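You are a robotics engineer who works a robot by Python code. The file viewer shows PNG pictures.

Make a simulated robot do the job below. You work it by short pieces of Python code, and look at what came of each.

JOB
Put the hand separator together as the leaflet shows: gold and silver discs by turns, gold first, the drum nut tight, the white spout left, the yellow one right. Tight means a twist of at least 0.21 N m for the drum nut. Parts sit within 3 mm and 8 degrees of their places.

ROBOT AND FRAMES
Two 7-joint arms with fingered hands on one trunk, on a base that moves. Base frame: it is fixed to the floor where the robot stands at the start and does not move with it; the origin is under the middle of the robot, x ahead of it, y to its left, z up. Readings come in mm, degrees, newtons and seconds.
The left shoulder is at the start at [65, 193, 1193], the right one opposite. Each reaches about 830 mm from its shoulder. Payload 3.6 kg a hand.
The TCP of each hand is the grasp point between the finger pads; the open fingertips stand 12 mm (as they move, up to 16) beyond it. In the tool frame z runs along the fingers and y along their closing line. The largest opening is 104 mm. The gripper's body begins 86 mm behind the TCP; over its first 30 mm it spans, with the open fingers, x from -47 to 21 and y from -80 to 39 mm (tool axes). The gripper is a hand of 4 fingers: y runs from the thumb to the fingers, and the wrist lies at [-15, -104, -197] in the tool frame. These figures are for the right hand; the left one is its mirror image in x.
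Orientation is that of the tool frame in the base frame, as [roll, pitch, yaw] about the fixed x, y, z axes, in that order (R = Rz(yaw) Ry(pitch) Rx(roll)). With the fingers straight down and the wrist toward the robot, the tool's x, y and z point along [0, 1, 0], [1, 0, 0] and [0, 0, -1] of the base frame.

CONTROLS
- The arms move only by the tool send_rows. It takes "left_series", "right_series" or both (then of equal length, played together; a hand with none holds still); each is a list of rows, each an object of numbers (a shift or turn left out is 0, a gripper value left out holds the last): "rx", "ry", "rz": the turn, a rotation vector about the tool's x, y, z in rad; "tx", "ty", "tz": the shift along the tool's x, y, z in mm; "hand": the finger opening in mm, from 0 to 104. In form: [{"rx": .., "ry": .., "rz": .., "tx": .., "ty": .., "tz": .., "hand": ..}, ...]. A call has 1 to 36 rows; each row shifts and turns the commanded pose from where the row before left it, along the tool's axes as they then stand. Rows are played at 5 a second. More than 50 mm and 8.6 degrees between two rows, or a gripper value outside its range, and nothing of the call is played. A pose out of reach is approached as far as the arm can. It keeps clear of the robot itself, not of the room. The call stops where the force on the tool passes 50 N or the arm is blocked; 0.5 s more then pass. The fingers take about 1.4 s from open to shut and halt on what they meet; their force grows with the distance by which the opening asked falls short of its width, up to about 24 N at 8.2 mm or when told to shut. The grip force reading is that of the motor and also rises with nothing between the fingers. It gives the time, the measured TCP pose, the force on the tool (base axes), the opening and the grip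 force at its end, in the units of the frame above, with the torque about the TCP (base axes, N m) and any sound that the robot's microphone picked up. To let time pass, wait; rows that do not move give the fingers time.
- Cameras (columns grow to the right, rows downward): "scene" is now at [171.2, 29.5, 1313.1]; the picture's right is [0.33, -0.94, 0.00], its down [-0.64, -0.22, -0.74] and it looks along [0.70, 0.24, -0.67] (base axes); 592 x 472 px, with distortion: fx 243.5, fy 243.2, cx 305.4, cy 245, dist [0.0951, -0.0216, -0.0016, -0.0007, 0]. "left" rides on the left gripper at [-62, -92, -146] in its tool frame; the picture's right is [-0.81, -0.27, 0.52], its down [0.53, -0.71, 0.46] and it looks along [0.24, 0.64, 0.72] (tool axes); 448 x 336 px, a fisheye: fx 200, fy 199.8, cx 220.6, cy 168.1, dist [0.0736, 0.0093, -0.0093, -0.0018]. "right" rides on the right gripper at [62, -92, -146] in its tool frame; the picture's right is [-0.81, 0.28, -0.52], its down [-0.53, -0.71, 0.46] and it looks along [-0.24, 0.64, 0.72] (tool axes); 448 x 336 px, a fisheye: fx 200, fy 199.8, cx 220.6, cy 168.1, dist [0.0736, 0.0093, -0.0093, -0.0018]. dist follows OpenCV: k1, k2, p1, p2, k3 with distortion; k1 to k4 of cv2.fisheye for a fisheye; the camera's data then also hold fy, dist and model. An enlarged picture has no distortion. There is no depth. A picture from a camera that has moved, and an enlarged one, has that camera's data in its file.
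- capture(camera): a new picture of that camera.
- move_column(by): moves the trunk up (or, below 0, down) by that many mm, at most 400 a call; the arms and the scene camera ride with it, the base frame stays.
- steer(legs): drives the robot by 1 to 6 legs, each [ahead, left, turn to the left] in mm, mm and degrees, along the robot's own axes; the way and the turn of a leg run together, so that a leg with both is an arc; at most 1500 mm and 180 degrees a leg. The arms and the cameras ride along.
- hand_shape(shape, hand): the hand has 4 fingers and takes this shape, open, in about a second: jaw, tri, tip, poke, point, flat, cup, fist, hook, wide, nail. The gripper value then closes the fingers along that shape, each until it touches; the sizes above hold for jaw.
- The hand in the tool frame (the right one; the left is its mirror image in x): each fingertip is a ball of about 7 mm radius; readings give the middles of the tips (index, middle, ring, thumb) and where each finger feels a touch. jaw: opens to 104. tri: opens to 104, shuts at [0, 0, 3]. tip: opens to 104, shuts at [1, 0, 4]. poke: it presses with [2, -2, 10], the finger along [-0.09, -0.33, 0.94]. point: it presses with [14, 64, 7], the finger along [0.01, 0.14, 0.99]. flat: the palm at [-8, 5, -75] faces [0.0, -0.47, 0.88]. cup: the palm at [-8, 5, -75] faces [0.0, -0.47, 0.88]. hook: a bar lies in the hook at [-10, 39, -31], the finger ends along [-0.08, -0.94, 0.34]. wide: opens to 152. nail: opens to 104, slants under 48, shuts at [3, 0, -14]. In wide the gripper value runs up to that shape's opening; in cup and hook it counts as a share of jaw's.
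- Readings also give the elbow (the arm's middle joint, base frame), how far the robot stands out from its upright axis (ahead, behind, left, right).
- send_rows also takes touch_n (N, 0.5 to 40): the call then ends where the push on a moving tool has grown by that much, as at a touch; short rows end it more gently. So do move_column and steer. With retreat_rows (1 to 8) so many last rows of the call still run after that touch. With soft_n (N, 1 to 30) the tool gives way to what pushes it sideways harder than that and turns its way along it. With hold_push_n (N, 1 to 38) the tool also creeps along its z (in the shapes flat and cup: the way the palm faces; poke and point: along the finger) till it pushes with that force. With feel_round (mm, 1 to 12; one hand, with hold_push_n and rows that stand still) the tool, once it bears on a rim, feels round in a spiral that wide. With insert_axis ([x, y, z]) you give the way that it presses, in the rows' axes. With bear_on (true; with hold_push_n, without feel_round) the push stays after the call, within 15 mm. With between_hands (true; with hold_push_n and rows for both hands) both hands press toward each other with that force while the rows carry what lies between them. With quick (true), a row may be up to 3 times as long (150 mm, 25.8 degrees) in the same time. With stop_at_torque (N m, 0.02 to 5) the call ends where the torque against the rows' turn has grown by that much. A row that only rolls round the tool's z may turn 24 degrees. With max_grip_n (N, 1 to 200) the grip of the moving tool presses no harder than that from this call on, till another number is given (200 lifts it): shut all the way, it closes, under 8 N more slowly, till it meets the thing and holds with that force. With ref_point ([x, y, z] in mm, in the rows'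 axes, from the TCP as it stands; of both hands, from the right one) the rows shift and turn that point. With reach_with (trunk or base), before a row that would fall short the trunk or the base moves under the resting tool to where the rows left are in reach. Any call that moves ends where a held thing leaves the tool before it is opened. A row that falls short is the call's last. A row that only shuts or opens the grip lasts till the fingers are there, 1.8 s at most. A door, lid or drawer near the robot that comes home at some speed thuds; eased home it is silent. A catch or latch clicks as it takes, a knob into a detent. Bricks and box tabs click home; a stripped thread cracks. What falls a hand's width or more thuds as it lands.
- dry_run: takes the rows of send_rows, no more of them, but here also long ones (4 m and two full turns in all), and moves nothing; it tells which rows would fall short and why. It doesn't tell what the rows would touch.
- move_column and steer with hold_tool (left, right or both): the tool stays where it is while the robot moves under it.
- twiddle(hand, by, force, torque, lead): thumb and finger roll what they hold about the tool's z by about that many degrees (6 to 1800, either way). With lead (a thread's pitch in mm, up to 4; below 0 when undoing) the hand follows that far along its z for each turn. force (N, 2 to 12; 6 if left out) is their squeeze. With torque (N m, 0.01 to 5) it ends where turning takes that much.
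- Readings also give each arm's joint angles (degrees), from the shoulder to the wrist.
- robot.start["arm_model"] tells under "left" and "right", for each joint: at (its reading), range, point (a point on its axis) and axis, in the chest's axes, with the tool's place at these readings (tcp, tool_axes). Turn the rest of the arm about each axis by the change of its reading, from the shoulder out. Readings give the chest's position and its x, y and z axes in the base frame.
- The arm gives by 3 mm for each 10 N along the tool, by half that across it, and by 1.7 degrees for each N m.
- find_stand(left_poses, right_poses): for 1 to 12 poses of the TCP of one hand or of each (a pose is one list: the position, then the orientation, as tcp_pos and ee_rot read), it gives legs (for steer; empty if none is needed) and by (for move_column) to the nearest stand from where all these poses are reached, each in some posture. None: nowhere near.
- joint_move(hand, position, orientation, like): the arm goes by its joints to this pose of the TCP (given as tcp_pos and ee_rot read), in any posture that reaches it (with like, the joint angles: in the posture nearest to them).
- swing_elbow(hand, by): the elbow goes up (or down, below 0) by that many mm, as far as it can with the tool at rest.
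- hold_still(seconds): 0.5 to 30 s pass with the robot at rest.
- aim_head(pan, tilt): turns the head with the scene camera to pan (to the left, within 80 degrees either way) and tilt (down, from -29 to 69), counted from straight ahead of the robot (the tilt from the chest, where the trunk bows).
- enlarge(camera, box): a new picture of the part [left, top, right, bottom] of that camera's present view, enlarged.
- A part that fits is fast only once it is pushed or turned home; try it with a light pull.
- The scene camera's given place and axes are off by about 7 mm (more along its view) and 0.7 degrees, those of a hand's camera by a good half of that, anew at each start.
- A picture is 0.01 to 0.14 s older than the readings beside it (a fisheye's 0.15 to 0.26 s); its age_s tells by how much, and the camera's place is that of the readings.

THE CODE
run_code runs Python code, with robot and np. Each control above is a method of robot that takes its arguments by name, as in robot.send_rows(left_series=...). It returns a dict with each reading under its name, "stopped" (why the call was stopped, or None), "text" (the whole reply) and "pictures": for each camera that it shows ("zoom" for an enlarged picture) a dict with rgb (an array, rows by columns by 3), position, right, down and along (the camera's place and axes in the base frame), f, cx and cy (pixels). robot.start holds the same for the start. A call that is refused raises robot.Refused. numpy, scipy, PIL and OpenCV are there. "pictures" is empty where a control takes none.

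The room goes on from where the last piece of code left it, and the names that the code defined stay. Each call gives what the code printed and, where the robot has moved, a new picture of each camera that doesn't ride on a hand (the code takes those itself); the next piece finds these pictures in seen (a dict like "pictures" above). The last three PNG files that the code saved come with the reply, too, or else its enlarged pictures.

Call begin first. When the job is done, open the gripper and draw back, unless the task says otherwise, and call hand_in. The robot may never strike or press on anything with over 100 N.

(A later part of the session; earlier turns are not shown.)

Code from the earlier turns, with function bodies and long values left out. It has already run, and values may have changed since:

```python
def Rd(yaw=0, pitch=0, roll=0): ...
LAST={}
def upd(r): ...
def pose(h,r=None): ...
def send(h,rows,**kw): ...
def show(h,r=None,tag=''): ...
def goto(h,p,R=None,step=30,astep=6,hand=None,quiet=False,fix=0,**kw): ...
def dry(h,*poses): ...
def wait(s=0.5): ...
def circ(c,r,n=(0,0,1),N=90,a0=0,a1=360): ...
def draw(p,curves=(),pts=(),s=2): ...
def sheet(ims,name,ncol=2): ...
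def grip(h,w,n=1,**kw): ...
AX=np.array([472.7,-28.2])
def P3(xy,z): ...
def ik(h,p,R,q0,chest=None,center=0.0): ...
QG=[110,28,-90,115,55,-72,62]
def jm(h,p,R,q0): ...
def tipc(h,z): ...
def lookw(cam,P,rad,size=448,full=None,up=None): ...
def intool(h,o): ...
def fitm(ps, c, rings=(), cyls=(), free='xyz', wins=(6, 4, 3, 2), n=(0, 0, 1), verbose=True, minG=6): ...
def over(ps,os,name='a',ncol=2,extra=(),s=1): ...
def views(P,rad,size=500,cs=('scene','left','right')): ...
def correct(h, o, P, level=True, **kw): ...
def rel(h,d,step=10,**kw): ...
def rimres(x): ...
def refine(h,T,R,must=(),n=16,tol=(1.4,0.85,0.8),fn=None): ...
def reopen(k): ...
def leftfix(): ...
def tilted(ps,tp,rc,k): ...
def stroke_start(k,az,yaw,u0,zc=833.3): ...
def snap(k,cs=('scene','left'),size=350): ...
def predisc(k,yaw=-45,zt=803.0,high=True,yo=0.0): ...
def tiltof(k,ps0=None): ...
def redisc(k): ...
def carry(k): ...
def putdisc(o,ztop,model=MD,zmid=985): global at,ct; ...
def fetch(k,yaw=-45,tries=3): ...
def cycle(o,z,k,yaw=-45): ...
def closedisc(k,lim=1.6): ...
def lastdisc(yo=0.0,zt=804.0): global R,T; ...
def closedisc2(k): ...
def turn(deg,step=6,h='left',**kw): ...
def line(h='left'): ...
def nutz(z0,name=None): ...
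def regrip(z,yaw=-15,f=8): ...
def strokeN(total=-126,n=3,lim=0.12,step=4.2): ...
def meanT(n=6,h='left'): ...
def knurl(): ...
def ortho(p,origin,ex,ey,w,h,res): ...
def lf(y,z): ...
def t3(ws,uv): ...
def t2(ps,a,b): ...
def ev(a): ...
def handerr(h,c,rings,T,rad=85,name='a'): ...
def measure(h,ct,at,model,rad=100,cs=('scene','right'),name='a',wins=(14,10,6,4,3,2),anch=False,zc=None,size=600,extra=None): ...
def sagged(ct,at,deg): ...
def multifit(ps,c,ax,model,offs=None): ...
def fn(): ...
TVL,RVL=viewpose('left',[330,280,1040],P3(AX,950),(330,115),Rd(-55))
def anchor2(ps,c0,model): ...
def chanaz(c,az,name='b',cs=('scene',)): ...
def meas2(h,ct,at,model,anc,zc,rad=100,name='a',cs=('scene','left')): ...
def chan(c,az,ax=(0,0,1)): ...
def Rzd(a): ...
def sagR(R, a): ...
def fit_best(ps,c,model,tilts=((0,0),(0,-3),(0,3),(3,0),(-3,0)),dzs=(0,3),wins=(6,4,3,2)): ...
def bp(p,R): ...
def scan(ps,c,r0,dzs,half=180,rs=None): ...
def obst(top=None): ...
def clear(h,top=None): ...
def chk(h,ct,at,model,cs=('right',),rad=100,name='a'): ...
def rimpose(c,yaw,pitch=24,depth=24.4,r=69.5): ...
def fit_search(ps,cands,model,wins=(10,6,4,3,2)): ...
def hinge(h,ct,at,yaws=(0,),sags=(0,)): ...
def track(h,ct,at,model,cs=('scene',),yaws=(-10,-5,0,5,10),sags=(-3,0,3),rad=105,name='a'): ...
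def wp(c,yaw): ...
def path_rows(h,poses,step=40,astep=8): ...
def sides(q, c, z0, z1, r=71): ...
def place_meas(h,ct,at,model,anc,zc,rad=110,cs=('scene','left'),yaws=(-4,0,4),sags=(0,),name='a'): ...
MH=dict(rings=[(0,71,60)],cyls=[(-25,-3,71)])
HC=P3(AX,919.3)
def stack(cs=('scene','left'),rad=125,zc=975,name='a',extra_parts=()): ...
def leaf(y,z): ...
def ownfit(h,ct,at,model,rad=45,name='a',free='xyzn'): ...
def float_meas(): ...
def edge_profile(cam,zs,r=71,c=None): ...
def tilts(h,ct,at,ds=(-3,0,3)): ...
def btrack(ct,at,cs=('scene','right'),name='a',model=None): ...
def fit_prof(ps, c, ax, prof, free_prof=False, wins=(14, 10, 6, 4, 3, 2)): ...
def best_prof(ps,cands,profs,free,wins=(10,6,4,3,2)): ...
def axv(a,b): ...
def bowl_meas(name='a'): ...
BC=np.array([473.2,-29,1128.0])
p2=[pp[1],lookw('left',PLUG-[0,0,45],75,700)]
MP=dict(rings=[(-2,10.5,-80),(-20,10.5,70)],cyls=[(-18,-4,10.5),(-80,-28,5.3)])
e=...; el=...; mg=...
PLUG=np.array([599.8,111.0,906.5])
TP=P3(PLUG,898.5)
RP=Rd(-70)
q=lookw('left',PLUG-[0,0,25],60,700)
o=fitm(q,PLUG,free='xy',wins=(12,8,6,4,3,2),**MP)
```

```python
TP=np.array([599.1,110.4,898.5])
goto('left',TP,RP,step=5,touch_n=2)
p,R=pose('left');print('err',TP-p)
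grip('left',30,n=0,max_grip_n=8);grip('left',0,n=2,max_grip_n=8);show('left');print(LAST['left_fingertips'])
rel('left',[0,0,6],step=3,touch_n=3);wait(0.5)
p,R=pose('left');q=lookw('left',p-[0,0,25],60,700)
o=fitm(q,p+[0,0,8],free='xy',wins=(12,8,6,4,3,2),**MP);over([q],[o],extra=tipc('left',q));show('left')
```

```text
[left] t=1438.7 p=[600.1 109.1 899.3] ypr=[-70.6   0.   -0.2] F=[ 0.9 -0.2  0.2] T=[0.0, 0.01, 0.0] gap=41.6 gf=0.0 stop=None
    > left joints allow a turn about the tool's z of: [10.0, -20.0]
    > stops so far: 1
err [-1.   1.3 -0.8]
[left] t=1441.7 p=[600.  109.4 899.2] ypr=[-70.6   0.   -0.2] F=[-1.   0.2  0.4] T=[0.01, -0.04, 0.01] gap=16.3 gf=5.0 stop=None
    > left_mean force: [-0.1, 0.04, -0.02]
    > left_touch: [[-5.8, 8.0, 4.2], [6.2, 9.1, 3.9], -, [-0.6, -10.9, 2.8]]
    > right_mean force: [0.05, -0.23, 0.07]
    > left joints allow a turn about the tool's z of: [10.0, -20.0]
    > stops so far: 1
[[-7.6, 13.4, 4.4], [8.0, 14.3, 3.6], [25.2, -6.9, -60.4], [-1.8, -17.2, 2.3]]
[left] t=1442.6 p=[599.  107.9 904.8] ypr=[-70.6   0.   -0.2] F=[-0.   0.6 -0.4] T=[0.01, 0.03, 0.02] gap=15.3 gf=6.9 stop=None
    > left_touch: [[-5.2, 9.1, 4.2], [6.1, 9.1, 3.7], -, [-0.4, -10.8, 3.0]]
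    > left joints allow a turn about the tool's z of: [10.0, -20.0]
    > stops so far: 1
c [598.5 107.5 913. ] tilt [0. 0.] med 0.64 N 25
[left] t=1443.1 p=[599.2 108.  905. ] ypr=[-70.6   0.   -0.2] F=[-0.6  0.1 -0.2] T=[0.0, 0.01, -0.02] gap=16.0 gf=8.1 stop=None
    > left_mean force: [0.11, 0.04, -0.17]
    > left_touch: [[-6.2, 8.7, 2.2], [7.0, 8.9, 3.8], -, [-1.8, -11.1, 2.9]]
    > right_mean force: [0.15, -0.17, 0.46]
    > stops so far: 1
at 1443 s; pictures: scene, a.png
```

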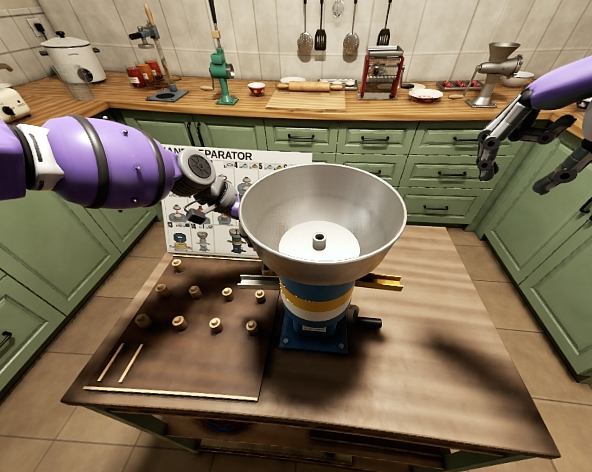

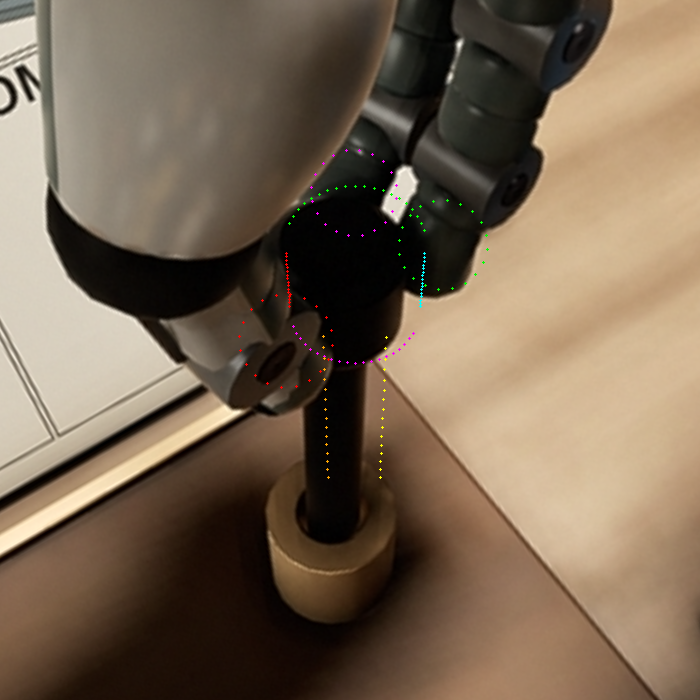

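```python
rel('left',[1.5,2.5,40],step=5,touch_n=3);show('left')
assert not LAST['stopped']
p,R=pose('left')
send('left',path_rows('left',[(p+[0,30,80],R),([580,150,1150],Rd(-65)),([560,140,1265],Rd(-60))],25,4));show('left');wait(0.5)
p,R=pose('left')
ps=views(p-[0,0,50],85,640,cs=('scene','right','left'))
sheet([draw(q,[np.array([p+[0,0,z] for z in np.arange(-120,10,5.)])],s=1) for q in ps],'a',3)
```

```text
[left] t=1445.3 p=[602.5 111.1 945.2] ypr=[-70.6   0.   -0.2] F=[-1.   0.1 -0.2] T=[0.01, 0.02, 0.0] gap=16.1 gf=8.2 stop=None
    > left_touch: [[-5.6, 8.2, 3.1], [6.5, 8.7, 4.1], -, [-0.3, -10.7, 3.1]]
    > left joints allow a turn about the tool's z of: [20.0, -20.0]
    > stops so far: 1
[left] t=1445.3 p=[602.5 111.1 945.2] ypr=[-70.6   0.   -0.2] F=[-1.   0.1 -0.2] T=[0.01, 0.02, 0.0] gap=16.1 gf=8.2 stop=None
    > left_touch: [[-5.6, 8.2, 3.1], [6.5, 8.7, 4.1], -, [-0.3, -10.7, 3.1]]
    > left joints allow a turn about the tool's z of: [20.0, -20.0]
    > stops so far: 1
[left] t=1448.8 p=[ 556.5  140.3 1265.8] ypr=[-60.    0.3   0.3] F=[ 0.4 -0.1 -0.2] T=[-0.01, -0.02, 0.03] gap=15.0 gf=8.2 stop=None
    > left_touch: [[-5.2, 8.2, 3.4], [5.8, 8.9, 3.6], -, [-0.3, -11.4, 2.3]]
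    > left joints allow a turn about the tool's z of: [40.0, -100.0]
    > stops so far: 1
at 1449 s; pictures: scene, a.png
```

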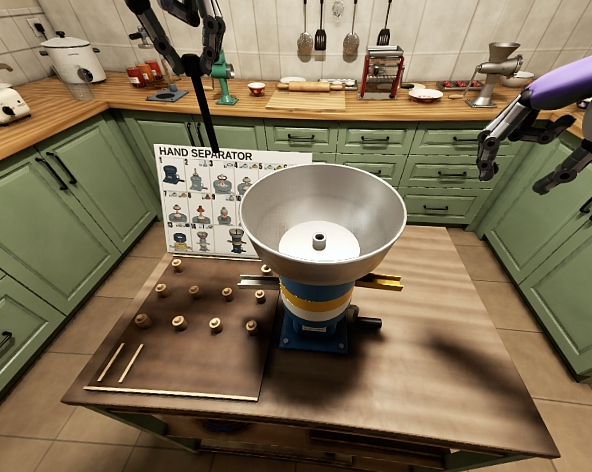

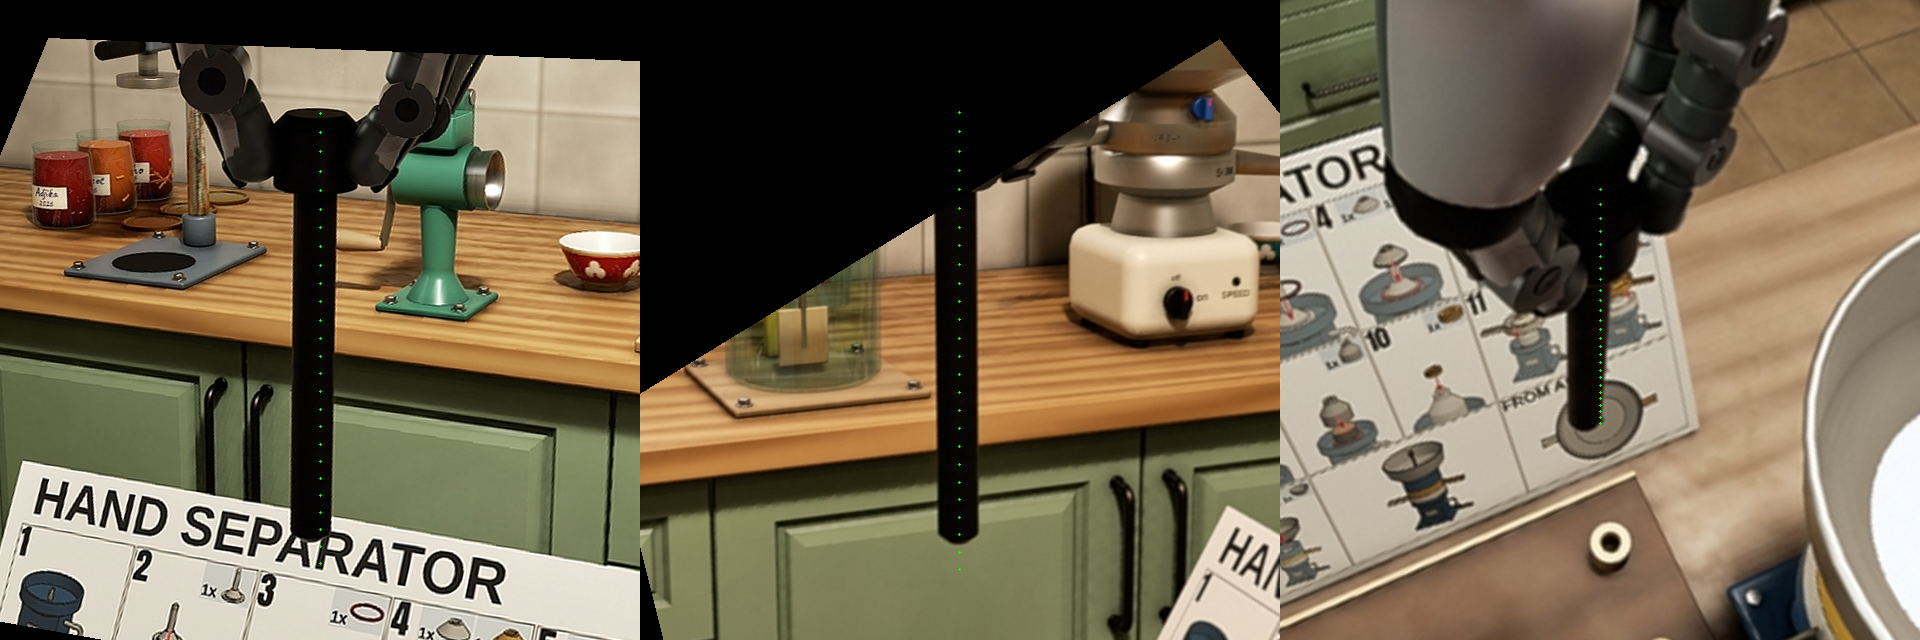

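```python
RP2=Rd(-55)
goto('left',P3(BC,1262)+[1,-2,0],RP2,step=25);goto('left',P3(BC,1187)+[1,-2,0],RP2,step=12,touch_n=2);wait(0.5)
TT=P3(BC,1060.4)
MT=dict(rings=[(0,10.9),(-22.2,10.9,70)],cyls=[(-20,-2,10.9)])
def plug_meas(zb=None,name='a',cs=('scene','right','left'),rad=55):
    p,R=pose('left');E=p+R@PE
    ps=anchor2(views(TT+[0,0,20],rad,640,cs=cs),TT,MT)
    L=min(70,E[2]+95-E[2]);lo=max(4,TT[2]+3-E[2])
    MS=dict(cyls=[(lo,lo+45,5.4)],rings=([(1.5,5.2,60)] if lo==4 else []))
    o=None
    for d in ([0,0,0],[2,0,0],[-2,0,0],[0,2,0],[0,-2,0]):
        oo=fitm(ps,E+d,free='xyzn' if lo==4 else 'xyn',wins=(14,10,6,4,3,2),verbose=False,**MS)
        if o is None or oo['N']/(0.4+oo['med'])>o['N']/(0.4+o['med']): o=oo
    ot=fitm(ps,TT,free='xyz',wins=(3,2),verbose=False,**MT);over(ps,[o,ot],name,ncol=3)
    d=o['c']-ot['c'];print('end - tube top',d,'tilt',np.degrees(o['ax'][:2]),'N',o['N'],'%.2f'%o['med'],'tube',ot['c'],ot['N'],'in tool',(o['c']-p)@R);return o,d
p,R=pose('left');PE=np.array([-1.,2.5,0])@R+[0,0,111]
o,d=plug_meas()
```

```text
[left] t=1451.4 p=[ 474.   -30.6 1258.7] ypr=[-54.6  -0.4  -0.3] F=[-0.7  0.3 -0.6] T=[0.0, 0.02, 0.04] gap=15.0 gf=8.0 stop=None
    > left_touch: [[-5.5, 8.0, 3.8], [6.3, 8.5, 3.2], -, [-0.2, -11.3, 2.9]]
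    > left joints allow a turn about the tool's z of: [20.0, -20.0]
    > stops so far: 1
[left] t=1454.7 p=[ 474.7  -31.5 1189.7] ypr=[-55.2  -0.2   0.1] F=[ 0.3 -0.  -1. ] T=[-0.01, -0.01, -0.01] gap=15.0 gf=7.8 stop=None
    > left_touch: [[-4.8, 8.9, 3.7], [7.0, 9.1, 4.3], -, [-0.1, -10.6, 3.4]]
    > left joints allow a turn about the tool's z of: [40.0, -30.0]
    > stops so far: 1
anchor [([-0.4, 0.2, -0.4], 51), ([0.2, 0.9, 1.1], 58), ([0.2, 0.7, -0.0], 50)]
end - tube top [ 3.1  0.9 14.8] tilt [-0.8 -1.6] N 108 0.24 tube [ 473.2  -29.  1060.5] 169 in tool [  3.   -1.6 114.6]
at 1455 s; pictures: scene, a.png
```

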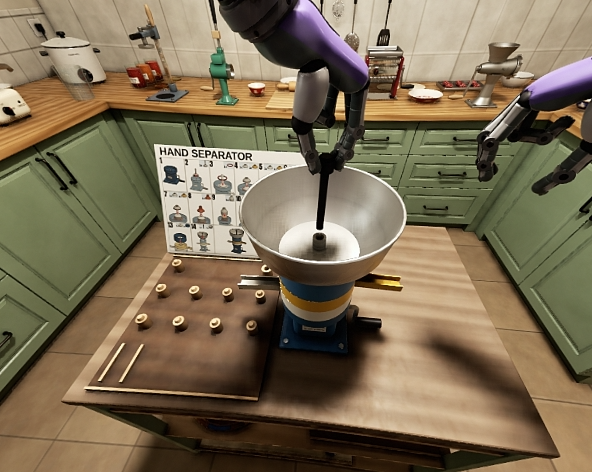

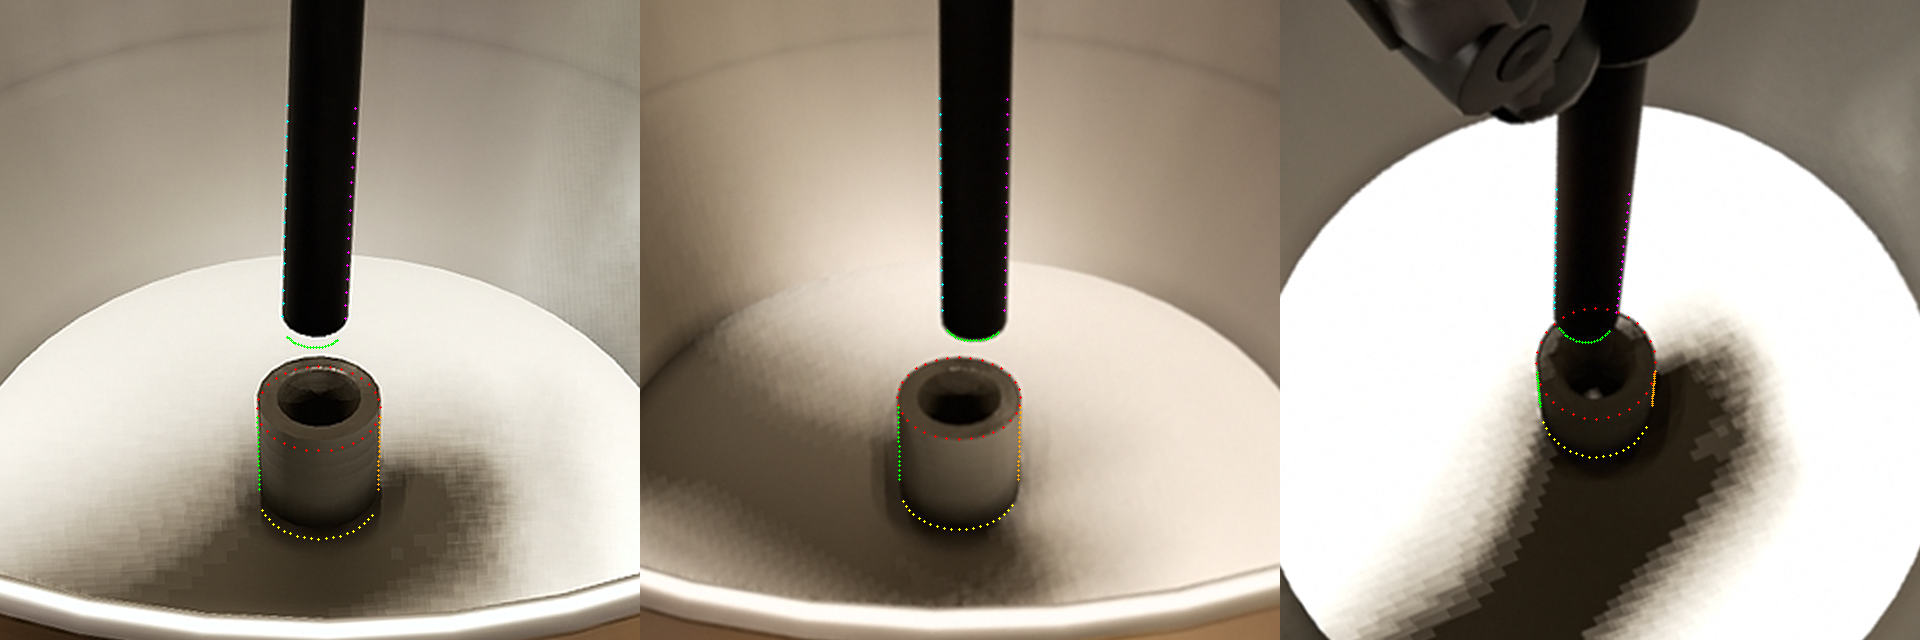

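```python
ct,at=intool('left',o);PE=ct.copy()
correct('left',o,TT+[0.3,0.1,5.5],step=4,touch_n=2);wait(0.5)
def anchor3(ps,c0,model,wins=(14,10,6,3,2)):
    for p_ in ps:
        oo=fitm(p_,c0,free='xyz',wins=wins,verbose=False,**model);dd=oo['c']-c0;dd-=p_['along']*(dd@p_['along'])
        if np.linalg.norm(dd)<4.5 and oo['N']>25: p_['position']=p_['position']-dd
        print(np.round(dd,1),oo['N'],end='; ')
    print();return ps
def plug_meas(name='a',cs=('scene','right','left'),rad=45):
    p,R=pose('left');E=p+R@PE
    ps=anchor3(views(TT+[0,0,12],rad,640,cs=cs),TT,MT)
    lo=max(4,TT[2]+6-E[2]);MS=dict(cyls=[(lo,lo+40,5.4)],rings=([(1.5,5.2,60)] if lo==4 else []));o=None
    for d in ([0,0,0],[2,0,0],[-2,0,0],[0,2,0],[0,-2,0]):
        oo=fitm(ps,E+d,free='xyzn' if lo==4 else 'xyn',wins=(14,10,6,4,3,2),verbose=False,**MS)
        if o is None or oo['N']/(0.4+oo['med'])>o['N']/(0.4+o['med']): o=oo
    ot=fitm(ps,TT,free='xyz',wins=(3,2),verbose=False,**MT);over(ps,[o,ot],name,ncol=3)
    d=o['c']-ot['c'];print('end - tube top',d,'tilt',np.degrees(o['ax'][:2]),'N',o['N'],'%.2f'%o['med'],'in tool',(o['c']-p)@R);return o,d
o,d=plug_meas()
```

```text
[left] t=1456.3 p=[ 473.7  -29.2 1180. ] ypr=[-55.2   1.1  -1.3] F=[0.4 0.5 0.3] T=[-0.01, 0.0, -0.02] gap=15.4 gf=8.4 stop=None
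    > left_touch: [[-6.2, 7.7, 3.4], [5.8, 9.7, 3.8], -, [-1.1, -10.9, 3.0]]
    > left joints allow a turn about the tool's z of: [40.0, -40.0]
    > stops so far: 1
[0.9 0.1 1. ] 66; [0.2 1.2 1.4] 56; [-0.5  0.2 -0.2] 48; 
end - tube top [-0.4 -2.7  5.5] tilt [0.4 0.9] N 83 0.24 in tool [  0.4  -0.5 114.1]
at 1457 s; pictures: scene, a.png
```

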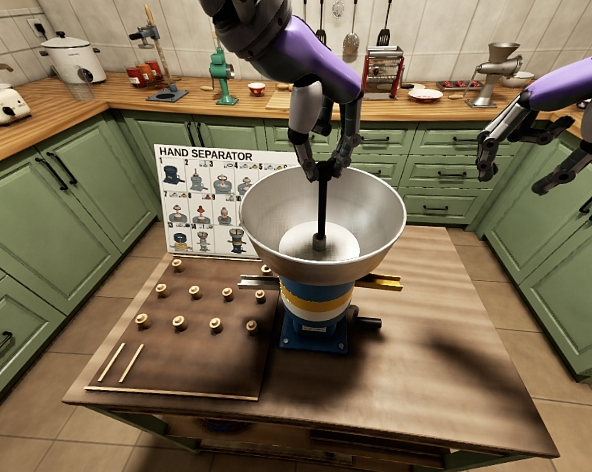

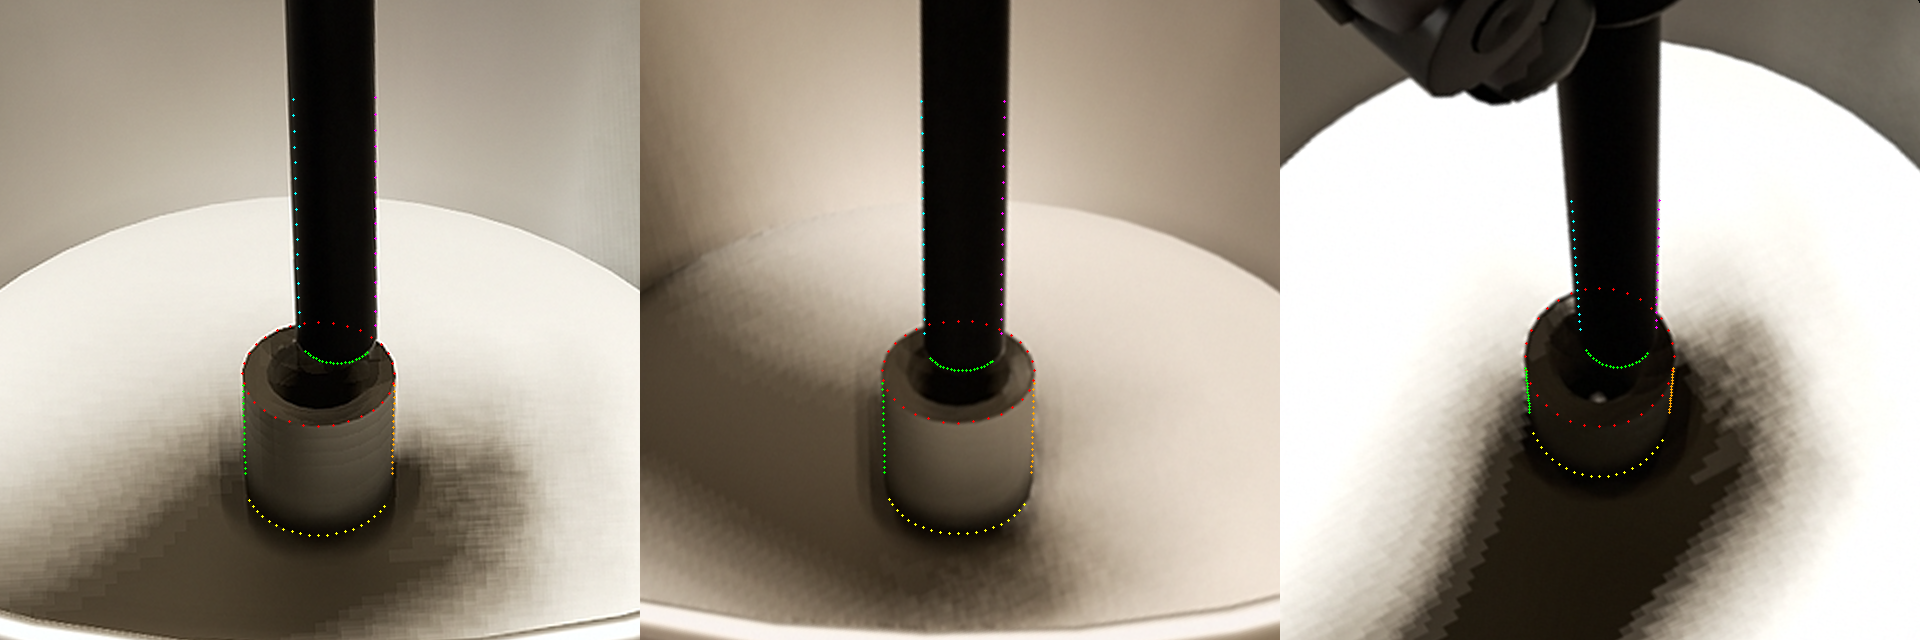

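```python
for k in range(5):
    PE=intool('left',o)[0]
    if np.linalg.norm(d[:2])<1.3: break
    dz=-1.5 if d[2]>4.2 else 1.5
    rel('left',[-0.8*d[0],-0.8*d[1],dz],step=2,touch_n=2,quiet=True);wait(0.5)
    o,d=plug_meas()
if np.linalg.norm(d[:2])<1.3:
    rel('left',[-0.5*d[0],-0.5*d[1],-d[2]-8],step=2,touch_n=2);wait(0.5)
    o,d=plug_meas('b')
```

```text
[0.9 0.1 1. ] 63; [0.2 1.2 1.4] 57; [ 0.7  1.8 -0. ] 45; 
end - tube top [-0.1 -0.5  4.1] tilt [-0.   0.4] N 71 0.21 in tool [  0.1  -1.2 114.4]
[left] t=1459.9 p=[ 474.1  -25.5 1166.3] ypr=[-55.2   1.1  -1.3] F=[-0.  -0.2  0. ] T=[-0.01, -0.01, -0.01] gap=15.4 gf=8.2 stop=None
    > left_touch: [[-5.4, 8.2, 4.2], [6.1, 8.8, 4.0], -, [-0.8, -11.4, 3.1]]
    > left joints allow a turn about the tool's z of: [50.0, -40.0]
    > stops so far: 1
[0.9 0.1 1. ] 66; [0.1 1.2 1.3] 47; [-0.2  1.  -0.3] 48; 
end - tube top [-0.5 -0.  -8.4] tilt [0.4 1.7] N 66 0.21 in tool [ -0.6  -0.1 114.4]
at 1460 s; pictures: scene, a.png, b.png
```

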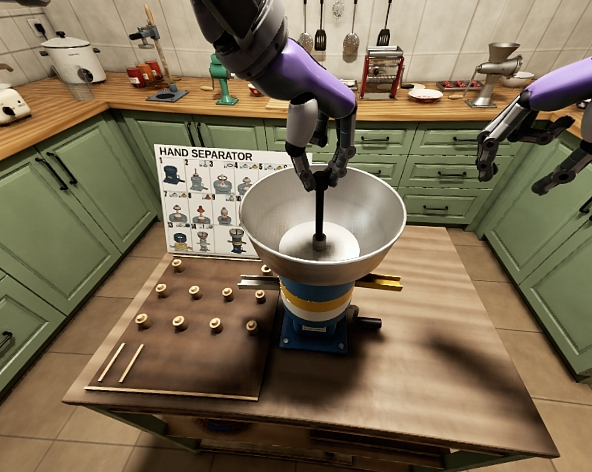

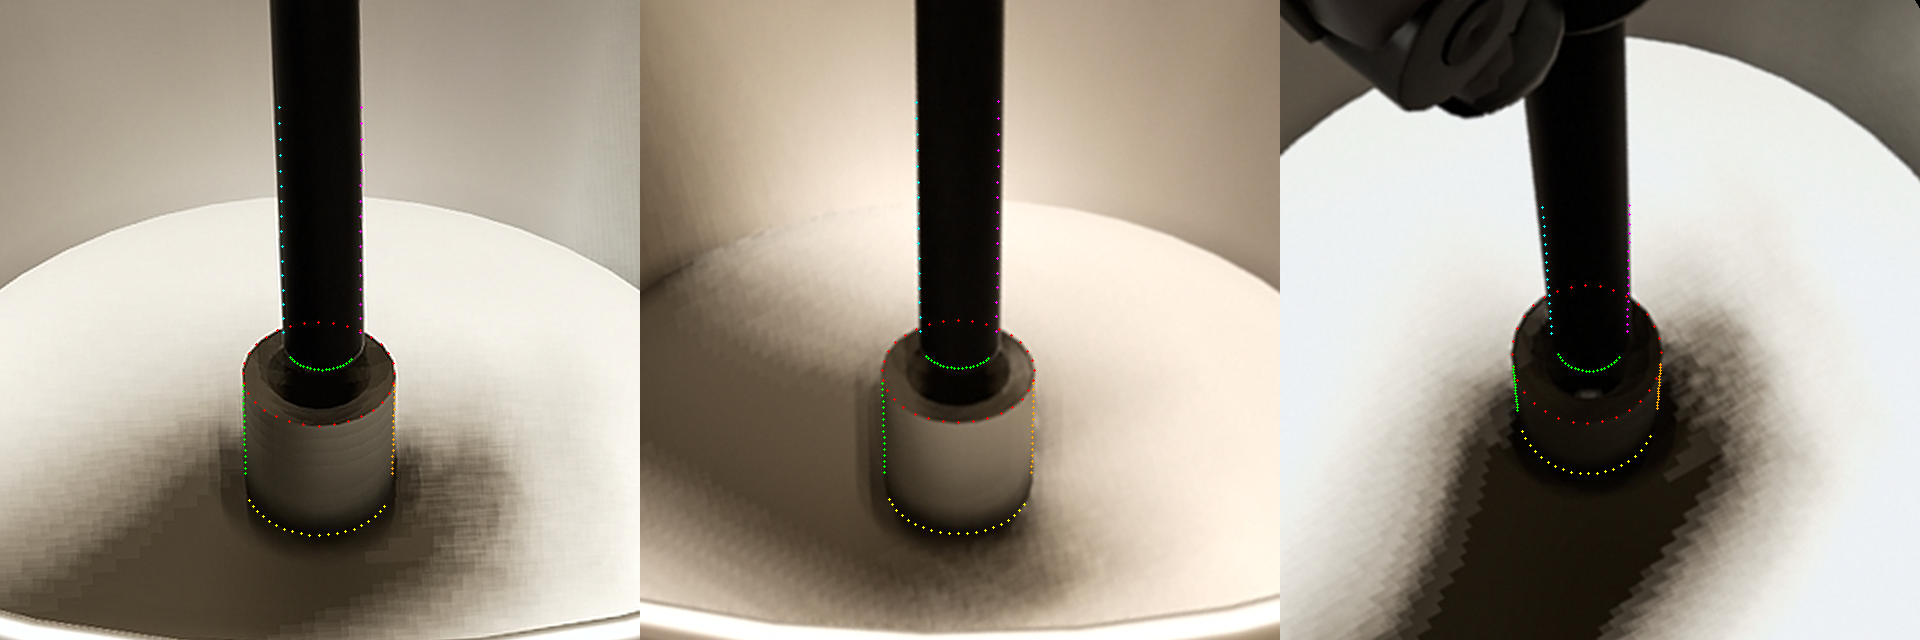

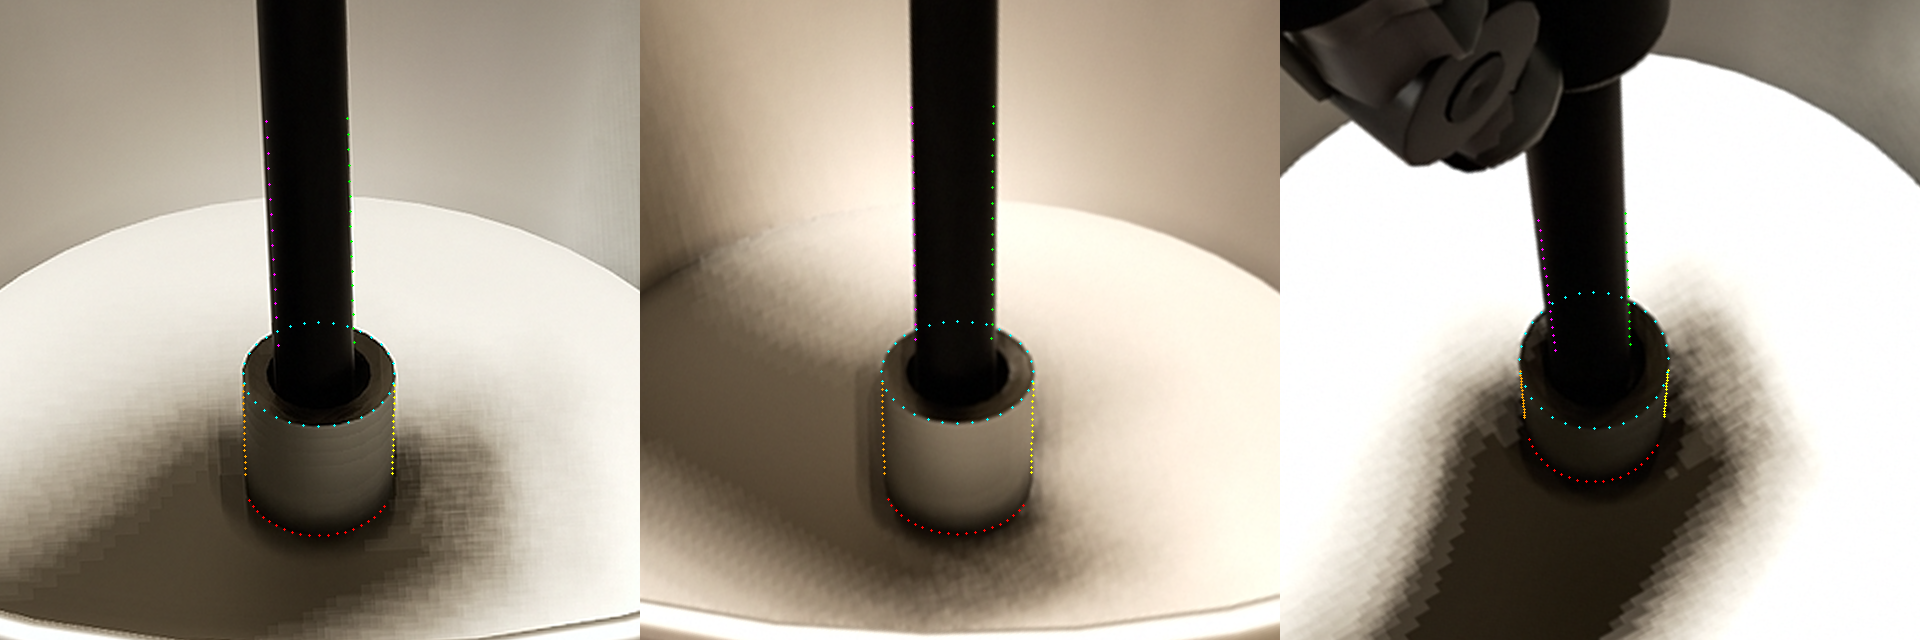

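```python
PE=intool('left',o)[0]
rel('left',[-0.4,-2.6,-6],step=2,touch_n=2)
if not LAST['stopped']: rel('left',[0,0,-14],step=2,touch_n=2)
wait(0.5);show('left')
o,d=plug_meas()
```

```text
[left] t=1461.6 p=[ 474.5  -29.2 1158.6] ypr=[-55.2   1.1  -1.3] F=[ 0.2 -0.3 -0.9] T=[0.0, 0.01, -0.01] gap=15.4 gf=7.7 stop=None
    > left_touch: [[-7.0, 7.8, 2.5], [5.7, 9.3, 3.8], -, [-0.9, -11.2, 3.1]]
    > left joints allow a turn about the tool's z of: [50.0, -40.0]
    > stops so far: 1
[left] t=1463.3 p=[ 472.6  -28.3 1152.1] ypr=[-55.2   1.1  -1.3] F=[0.4 0.2 0.9] T=[-0.03, -0.02, 0.02] gap=15.2 gf=8.6 stop=stopped in row 6 (left hand): the force on the tool changed by as much as was asked; the commanded pose now lies on the row's line, as far along as the tool got
    > left_touch: [[-6.4, 9.3, 3.9], [5.6, 9.9, 3.7], -, [-0.8, -9.9, 3.2]]
    > left joints allow a turn about the tool's z of: [50.0, -40.0]
    > stops so far: 1
    > stopped in row 6 (left hand): the force on the tool changed by as much as was asked; the commanded pose now lies on the row's line, as far along as the tool got
[left] t=1463.8 p=[ 472.6  -28.3 1152.1] ypr=[-55.2   1.1  -1.3] F=[-1.2 -0.4  0.3] T=[-0.02, -0.02, -0.01] gap=15.2 gf=8.2 stop=None
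    > left_mean force: [0.16, 0.13, 0.97]
    > left_touch: [[-6.0, 9.3, 4.2], [6.4, 9.3, 3.3], -, [-1.2, -10.1, 3.5]]
    > right_mean force: [0.47, -0.29, -0.02]
    > stops so far: 1
[ 0.8 -0.1  0.9] 66; [0.  1.1 1.1] 52; [-0.4 -0.4 -0.1] 48; 
end - tube top [ -0.6  -1.  -22.6] tilt [0.3 0.1] N 66 0.28 in tool [  1.7  -0.8 114.4]
at 1464 s; pictures: scene, a.png
```

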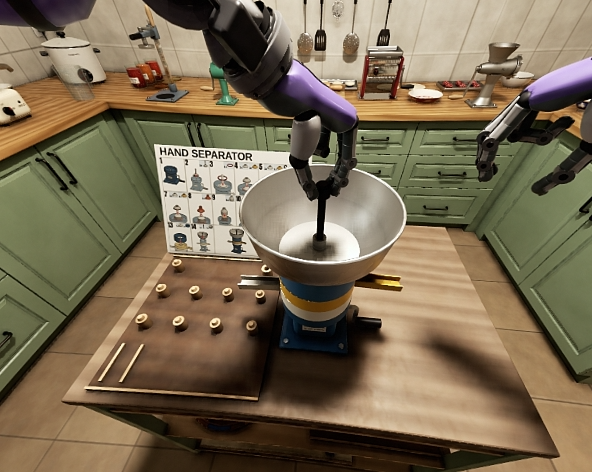

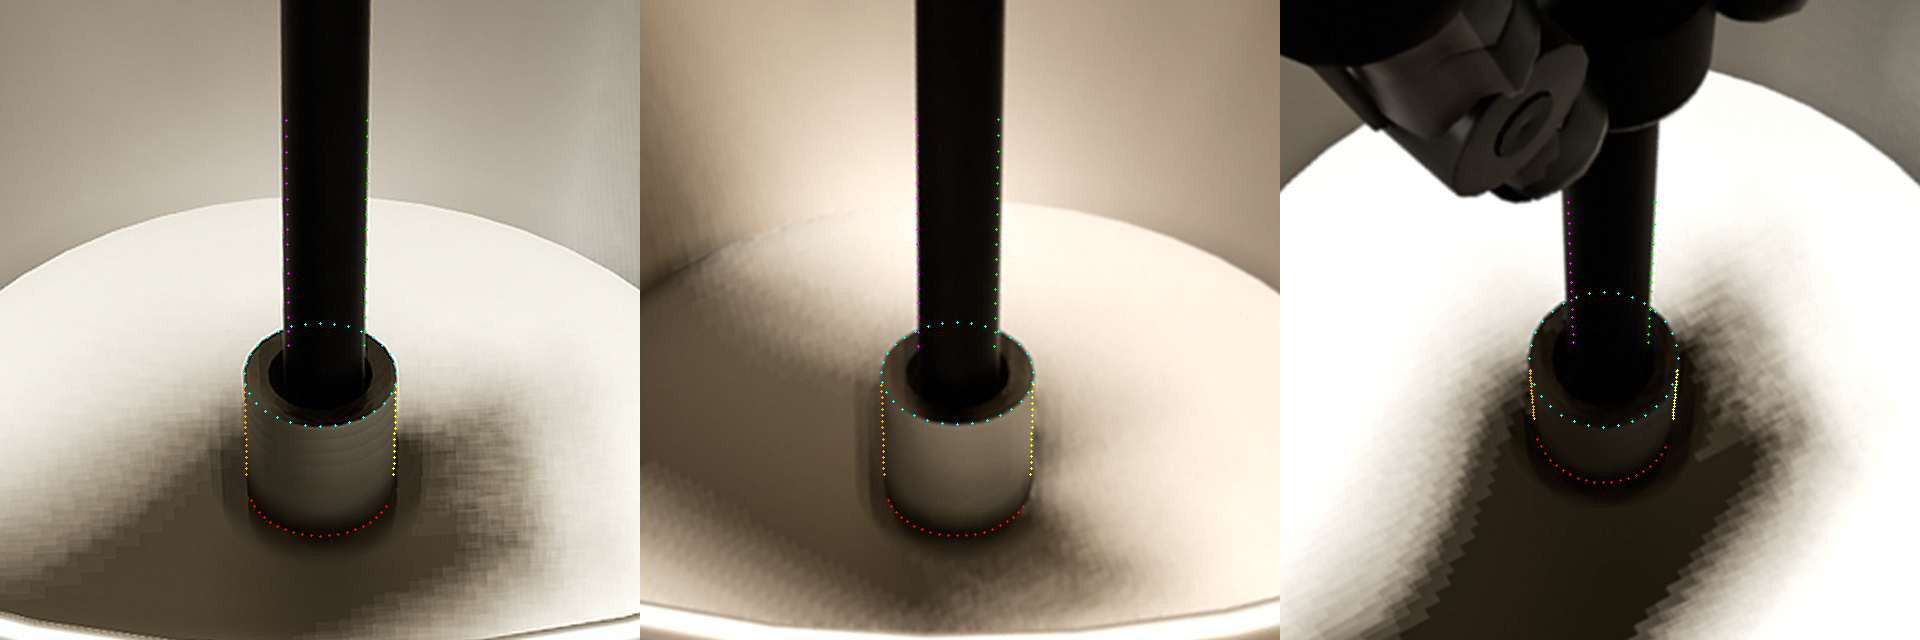

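```python
grip('left',0,n=2,max_grip_n=3);grip('left',26,n=1);grip('left',44,n=1);show('left')
rel('left',[0,0,45],step=7,touch_n=2)
goto('left',[450,190,1200],Rd(-50));wait(1.0)
ps=anchor3(views(P3(BC,1095),95,640,cs=('scene','right','left')),TT,MT)
MPF=dict(cyls=[(30,92,5.6),(101,114,10.7)],rings=[(116.5,10.5,-70)])
o=fitm(ps,TT-[0.5,0.8,22.4],free='xyzn',wins=(10,6,4,3,2),**MPF);over(ps,[o],ncol=3)
print('end',o['c']-TT,'top',o['c']+118*o['ax']-TT)
```

```text
[left] t=1467.2 p=[ 472.6  -28.3 1151.8] ypr=[-55.2   1.1  -1.3] F=[ 0.4 -0.7  0.6] T=[-0.02, 0.02, 0.0] gap=43.4 gf=0.1 stop=None
    > left_mean force: [0.49, 0.05, 0.27]
    > right_mean force: [0.05, 0.0, -0.05]
    > left joints allow a turn about the tool's z of: [50.0, -40.0]
    > stops so far: 1
[left] t=1469.4 p=[ 473.4  -28.9 1197.4] ypr=[-55.2   1.1  -1.3] F=[-0.6  0.1  0.1] T=[0.01, -0.02, 0.0] gap=43.4 gf=0.1 stop=None
    > left joints allow a turn about the tool's z of: [40.0, -40.0]
    > stops so far: 1
[left] t=1471.5 p=[ 451.5  191.1 1199.4] ypr=[-49.9   0.2  -0. ] F=[ 0.3  0.6 -0.3] T=[0.01, -0.01, 0.02] gap=43.4 gf=0.0 stop=None
    > left joints allow a turn about the tool's z of: [120.0, -150.0]
    > stops so far: 1
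[1.  0.  1.2] 81; [-0.   1.1  1.2] 81; [ 0.2 -0.2  0.3] 78; 
c [ 472.9  -29.4 1039.1] tilt [-0.1  0.1] med 0.26 N 241
end [ -0.3  -0.4 -21.3] top [-0.5 -0.2 96.7]
at 1472 s; pictures: scene, a.png
```

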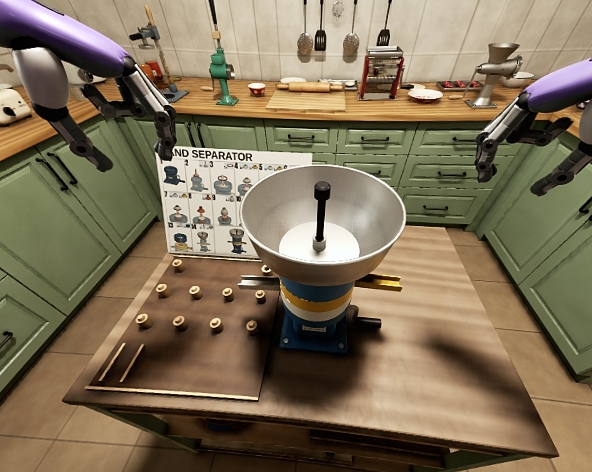

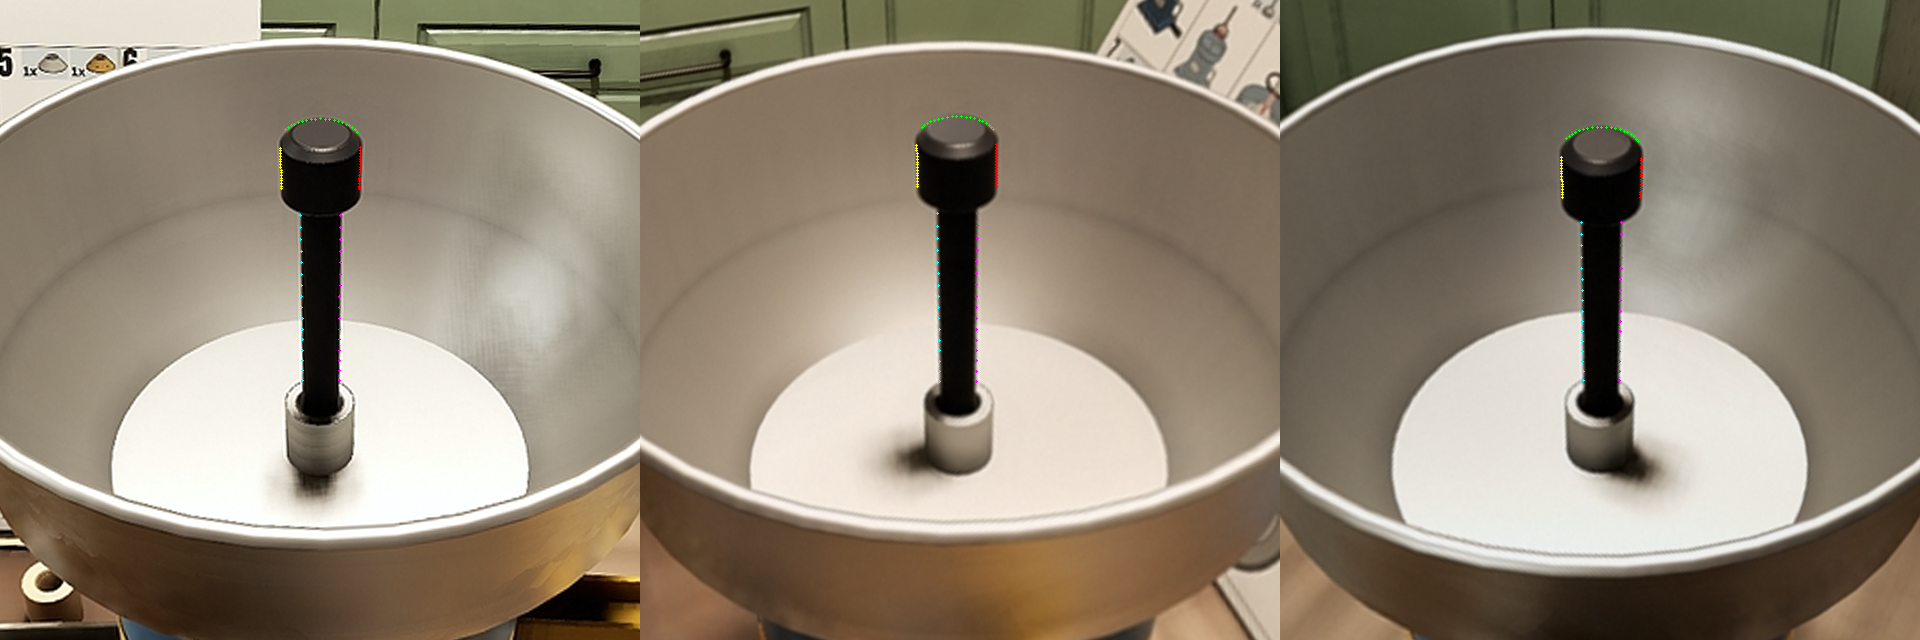

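```python
goto('left',[430,290,1120],Rd(-45,15,-3));goto('left',[440,270,1010],RVL)
RVR=Rd(37.5,34,7.7)
goto('right',[450,-340,1110],Rd(45,15,3));goto('right',[440,-340,1010],RVR)
upd(robot.aim_head(pan=2,tilt=48));wait(3)
ps=anchor2(views(P3(AX,990),220,640,cs=('scene','left','right')),HC,MH)
cv=chan(P3(AX,983.3),-91.1)+chan(P3(AX,951),88.9)+[circ(P3(AX,1128),114.7)]
sheet([draw(q,cv,s=1) for q in ps],'a',3)
ZS=[('hous',896,915),('white',936,949),('yellow',970,981),('cham',988,1005),('chamtop',1015,1033)]
for cam in ('left','right'): edge_profile(cam,ZS+[('flange',1037.6,1039)])
ps2=views(P3(AX,985),105,900,cs=('left','right'));sheet([draw(q,s=1) for q in ps2],'b')
ps3=anchor3(views(P3(BC,1050),80,640,cs=('scene',)),TT,MT)
```

```text
[left] t=1474.0 p=[ 428.3  288.8 1121.2] ypr=[-45.3  15.   -2.9] F=[-0.5  0.2  0.5] T=[-0.06, 0.02, -0.04] gap=43.4 gf=0.1 stop=None
    > left joints allow a turn about the tool's z of: [160.0, -180.0]
    > stops so far: 1
[left] t=1475.1 p=[ 439.6  271.7 1010.6] ypr=[-37.1  34.   -8.1] F=[-0.7  0.4 -0.2] T=[0.01, 0.01, 0.01] gap=43.4 gf=0.0 stop=None
    > left joints allow a turn about the tool's z of: [160.0, -20.0]
    > stops so far: 1
[right] t=1476.5 p=[ 451.1 -338.5 1110.6] ypr=[45. 15.  3.] F=[-0.1  1.   0.3] T=[0.01, -0.03, -0.02] gap=36.9 gf=0.0 stop=None
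    > right joints allow a turn about the tool's z of: [170.0, -160.0]
    > stops so far: 1
[right] t=1477.7 p=[ 439.9 -340.7 1009.6] ypr=[37.3 33.9  7.8] F=[-0.5 -0.4 -0.2] T=[-0.03, 0.0, 0.01] gap=36.9 gf=0.1 stop=None
    > right joints allow a turn about the tool's z of: [20.0, -150.0]
    > stops so far: 1
anchor [([0.6, 1.0, 0.5], 102), ([-0.1, 0.1, -0.6], 91), ([-0.7, 0.4, 0.0], 87)]
left along [0.9 0.5] {'hous': (0.0, -0.02), 'white': (0.34, 0.09), 'yellow': (-1.47, 1.6), 'cham': (-1.66, 1.4), 'chamtop': (0.1, -0.09), 'flange': (0.15, -0.12)}
right along [-0.9  0.5] {'hous': (0.0, -0.92), 'white': (0.58, 1.07), 'yellow': (-0.44, 0.15), 'cham': (-0.78, 0.44), 'chamtop': (-1.03, -0.16), 'flange': (-1.68, 0.18)}
[1.  0.1 1. ] 80;
at 1482 s; pictures: scene, a.png, b.png
```

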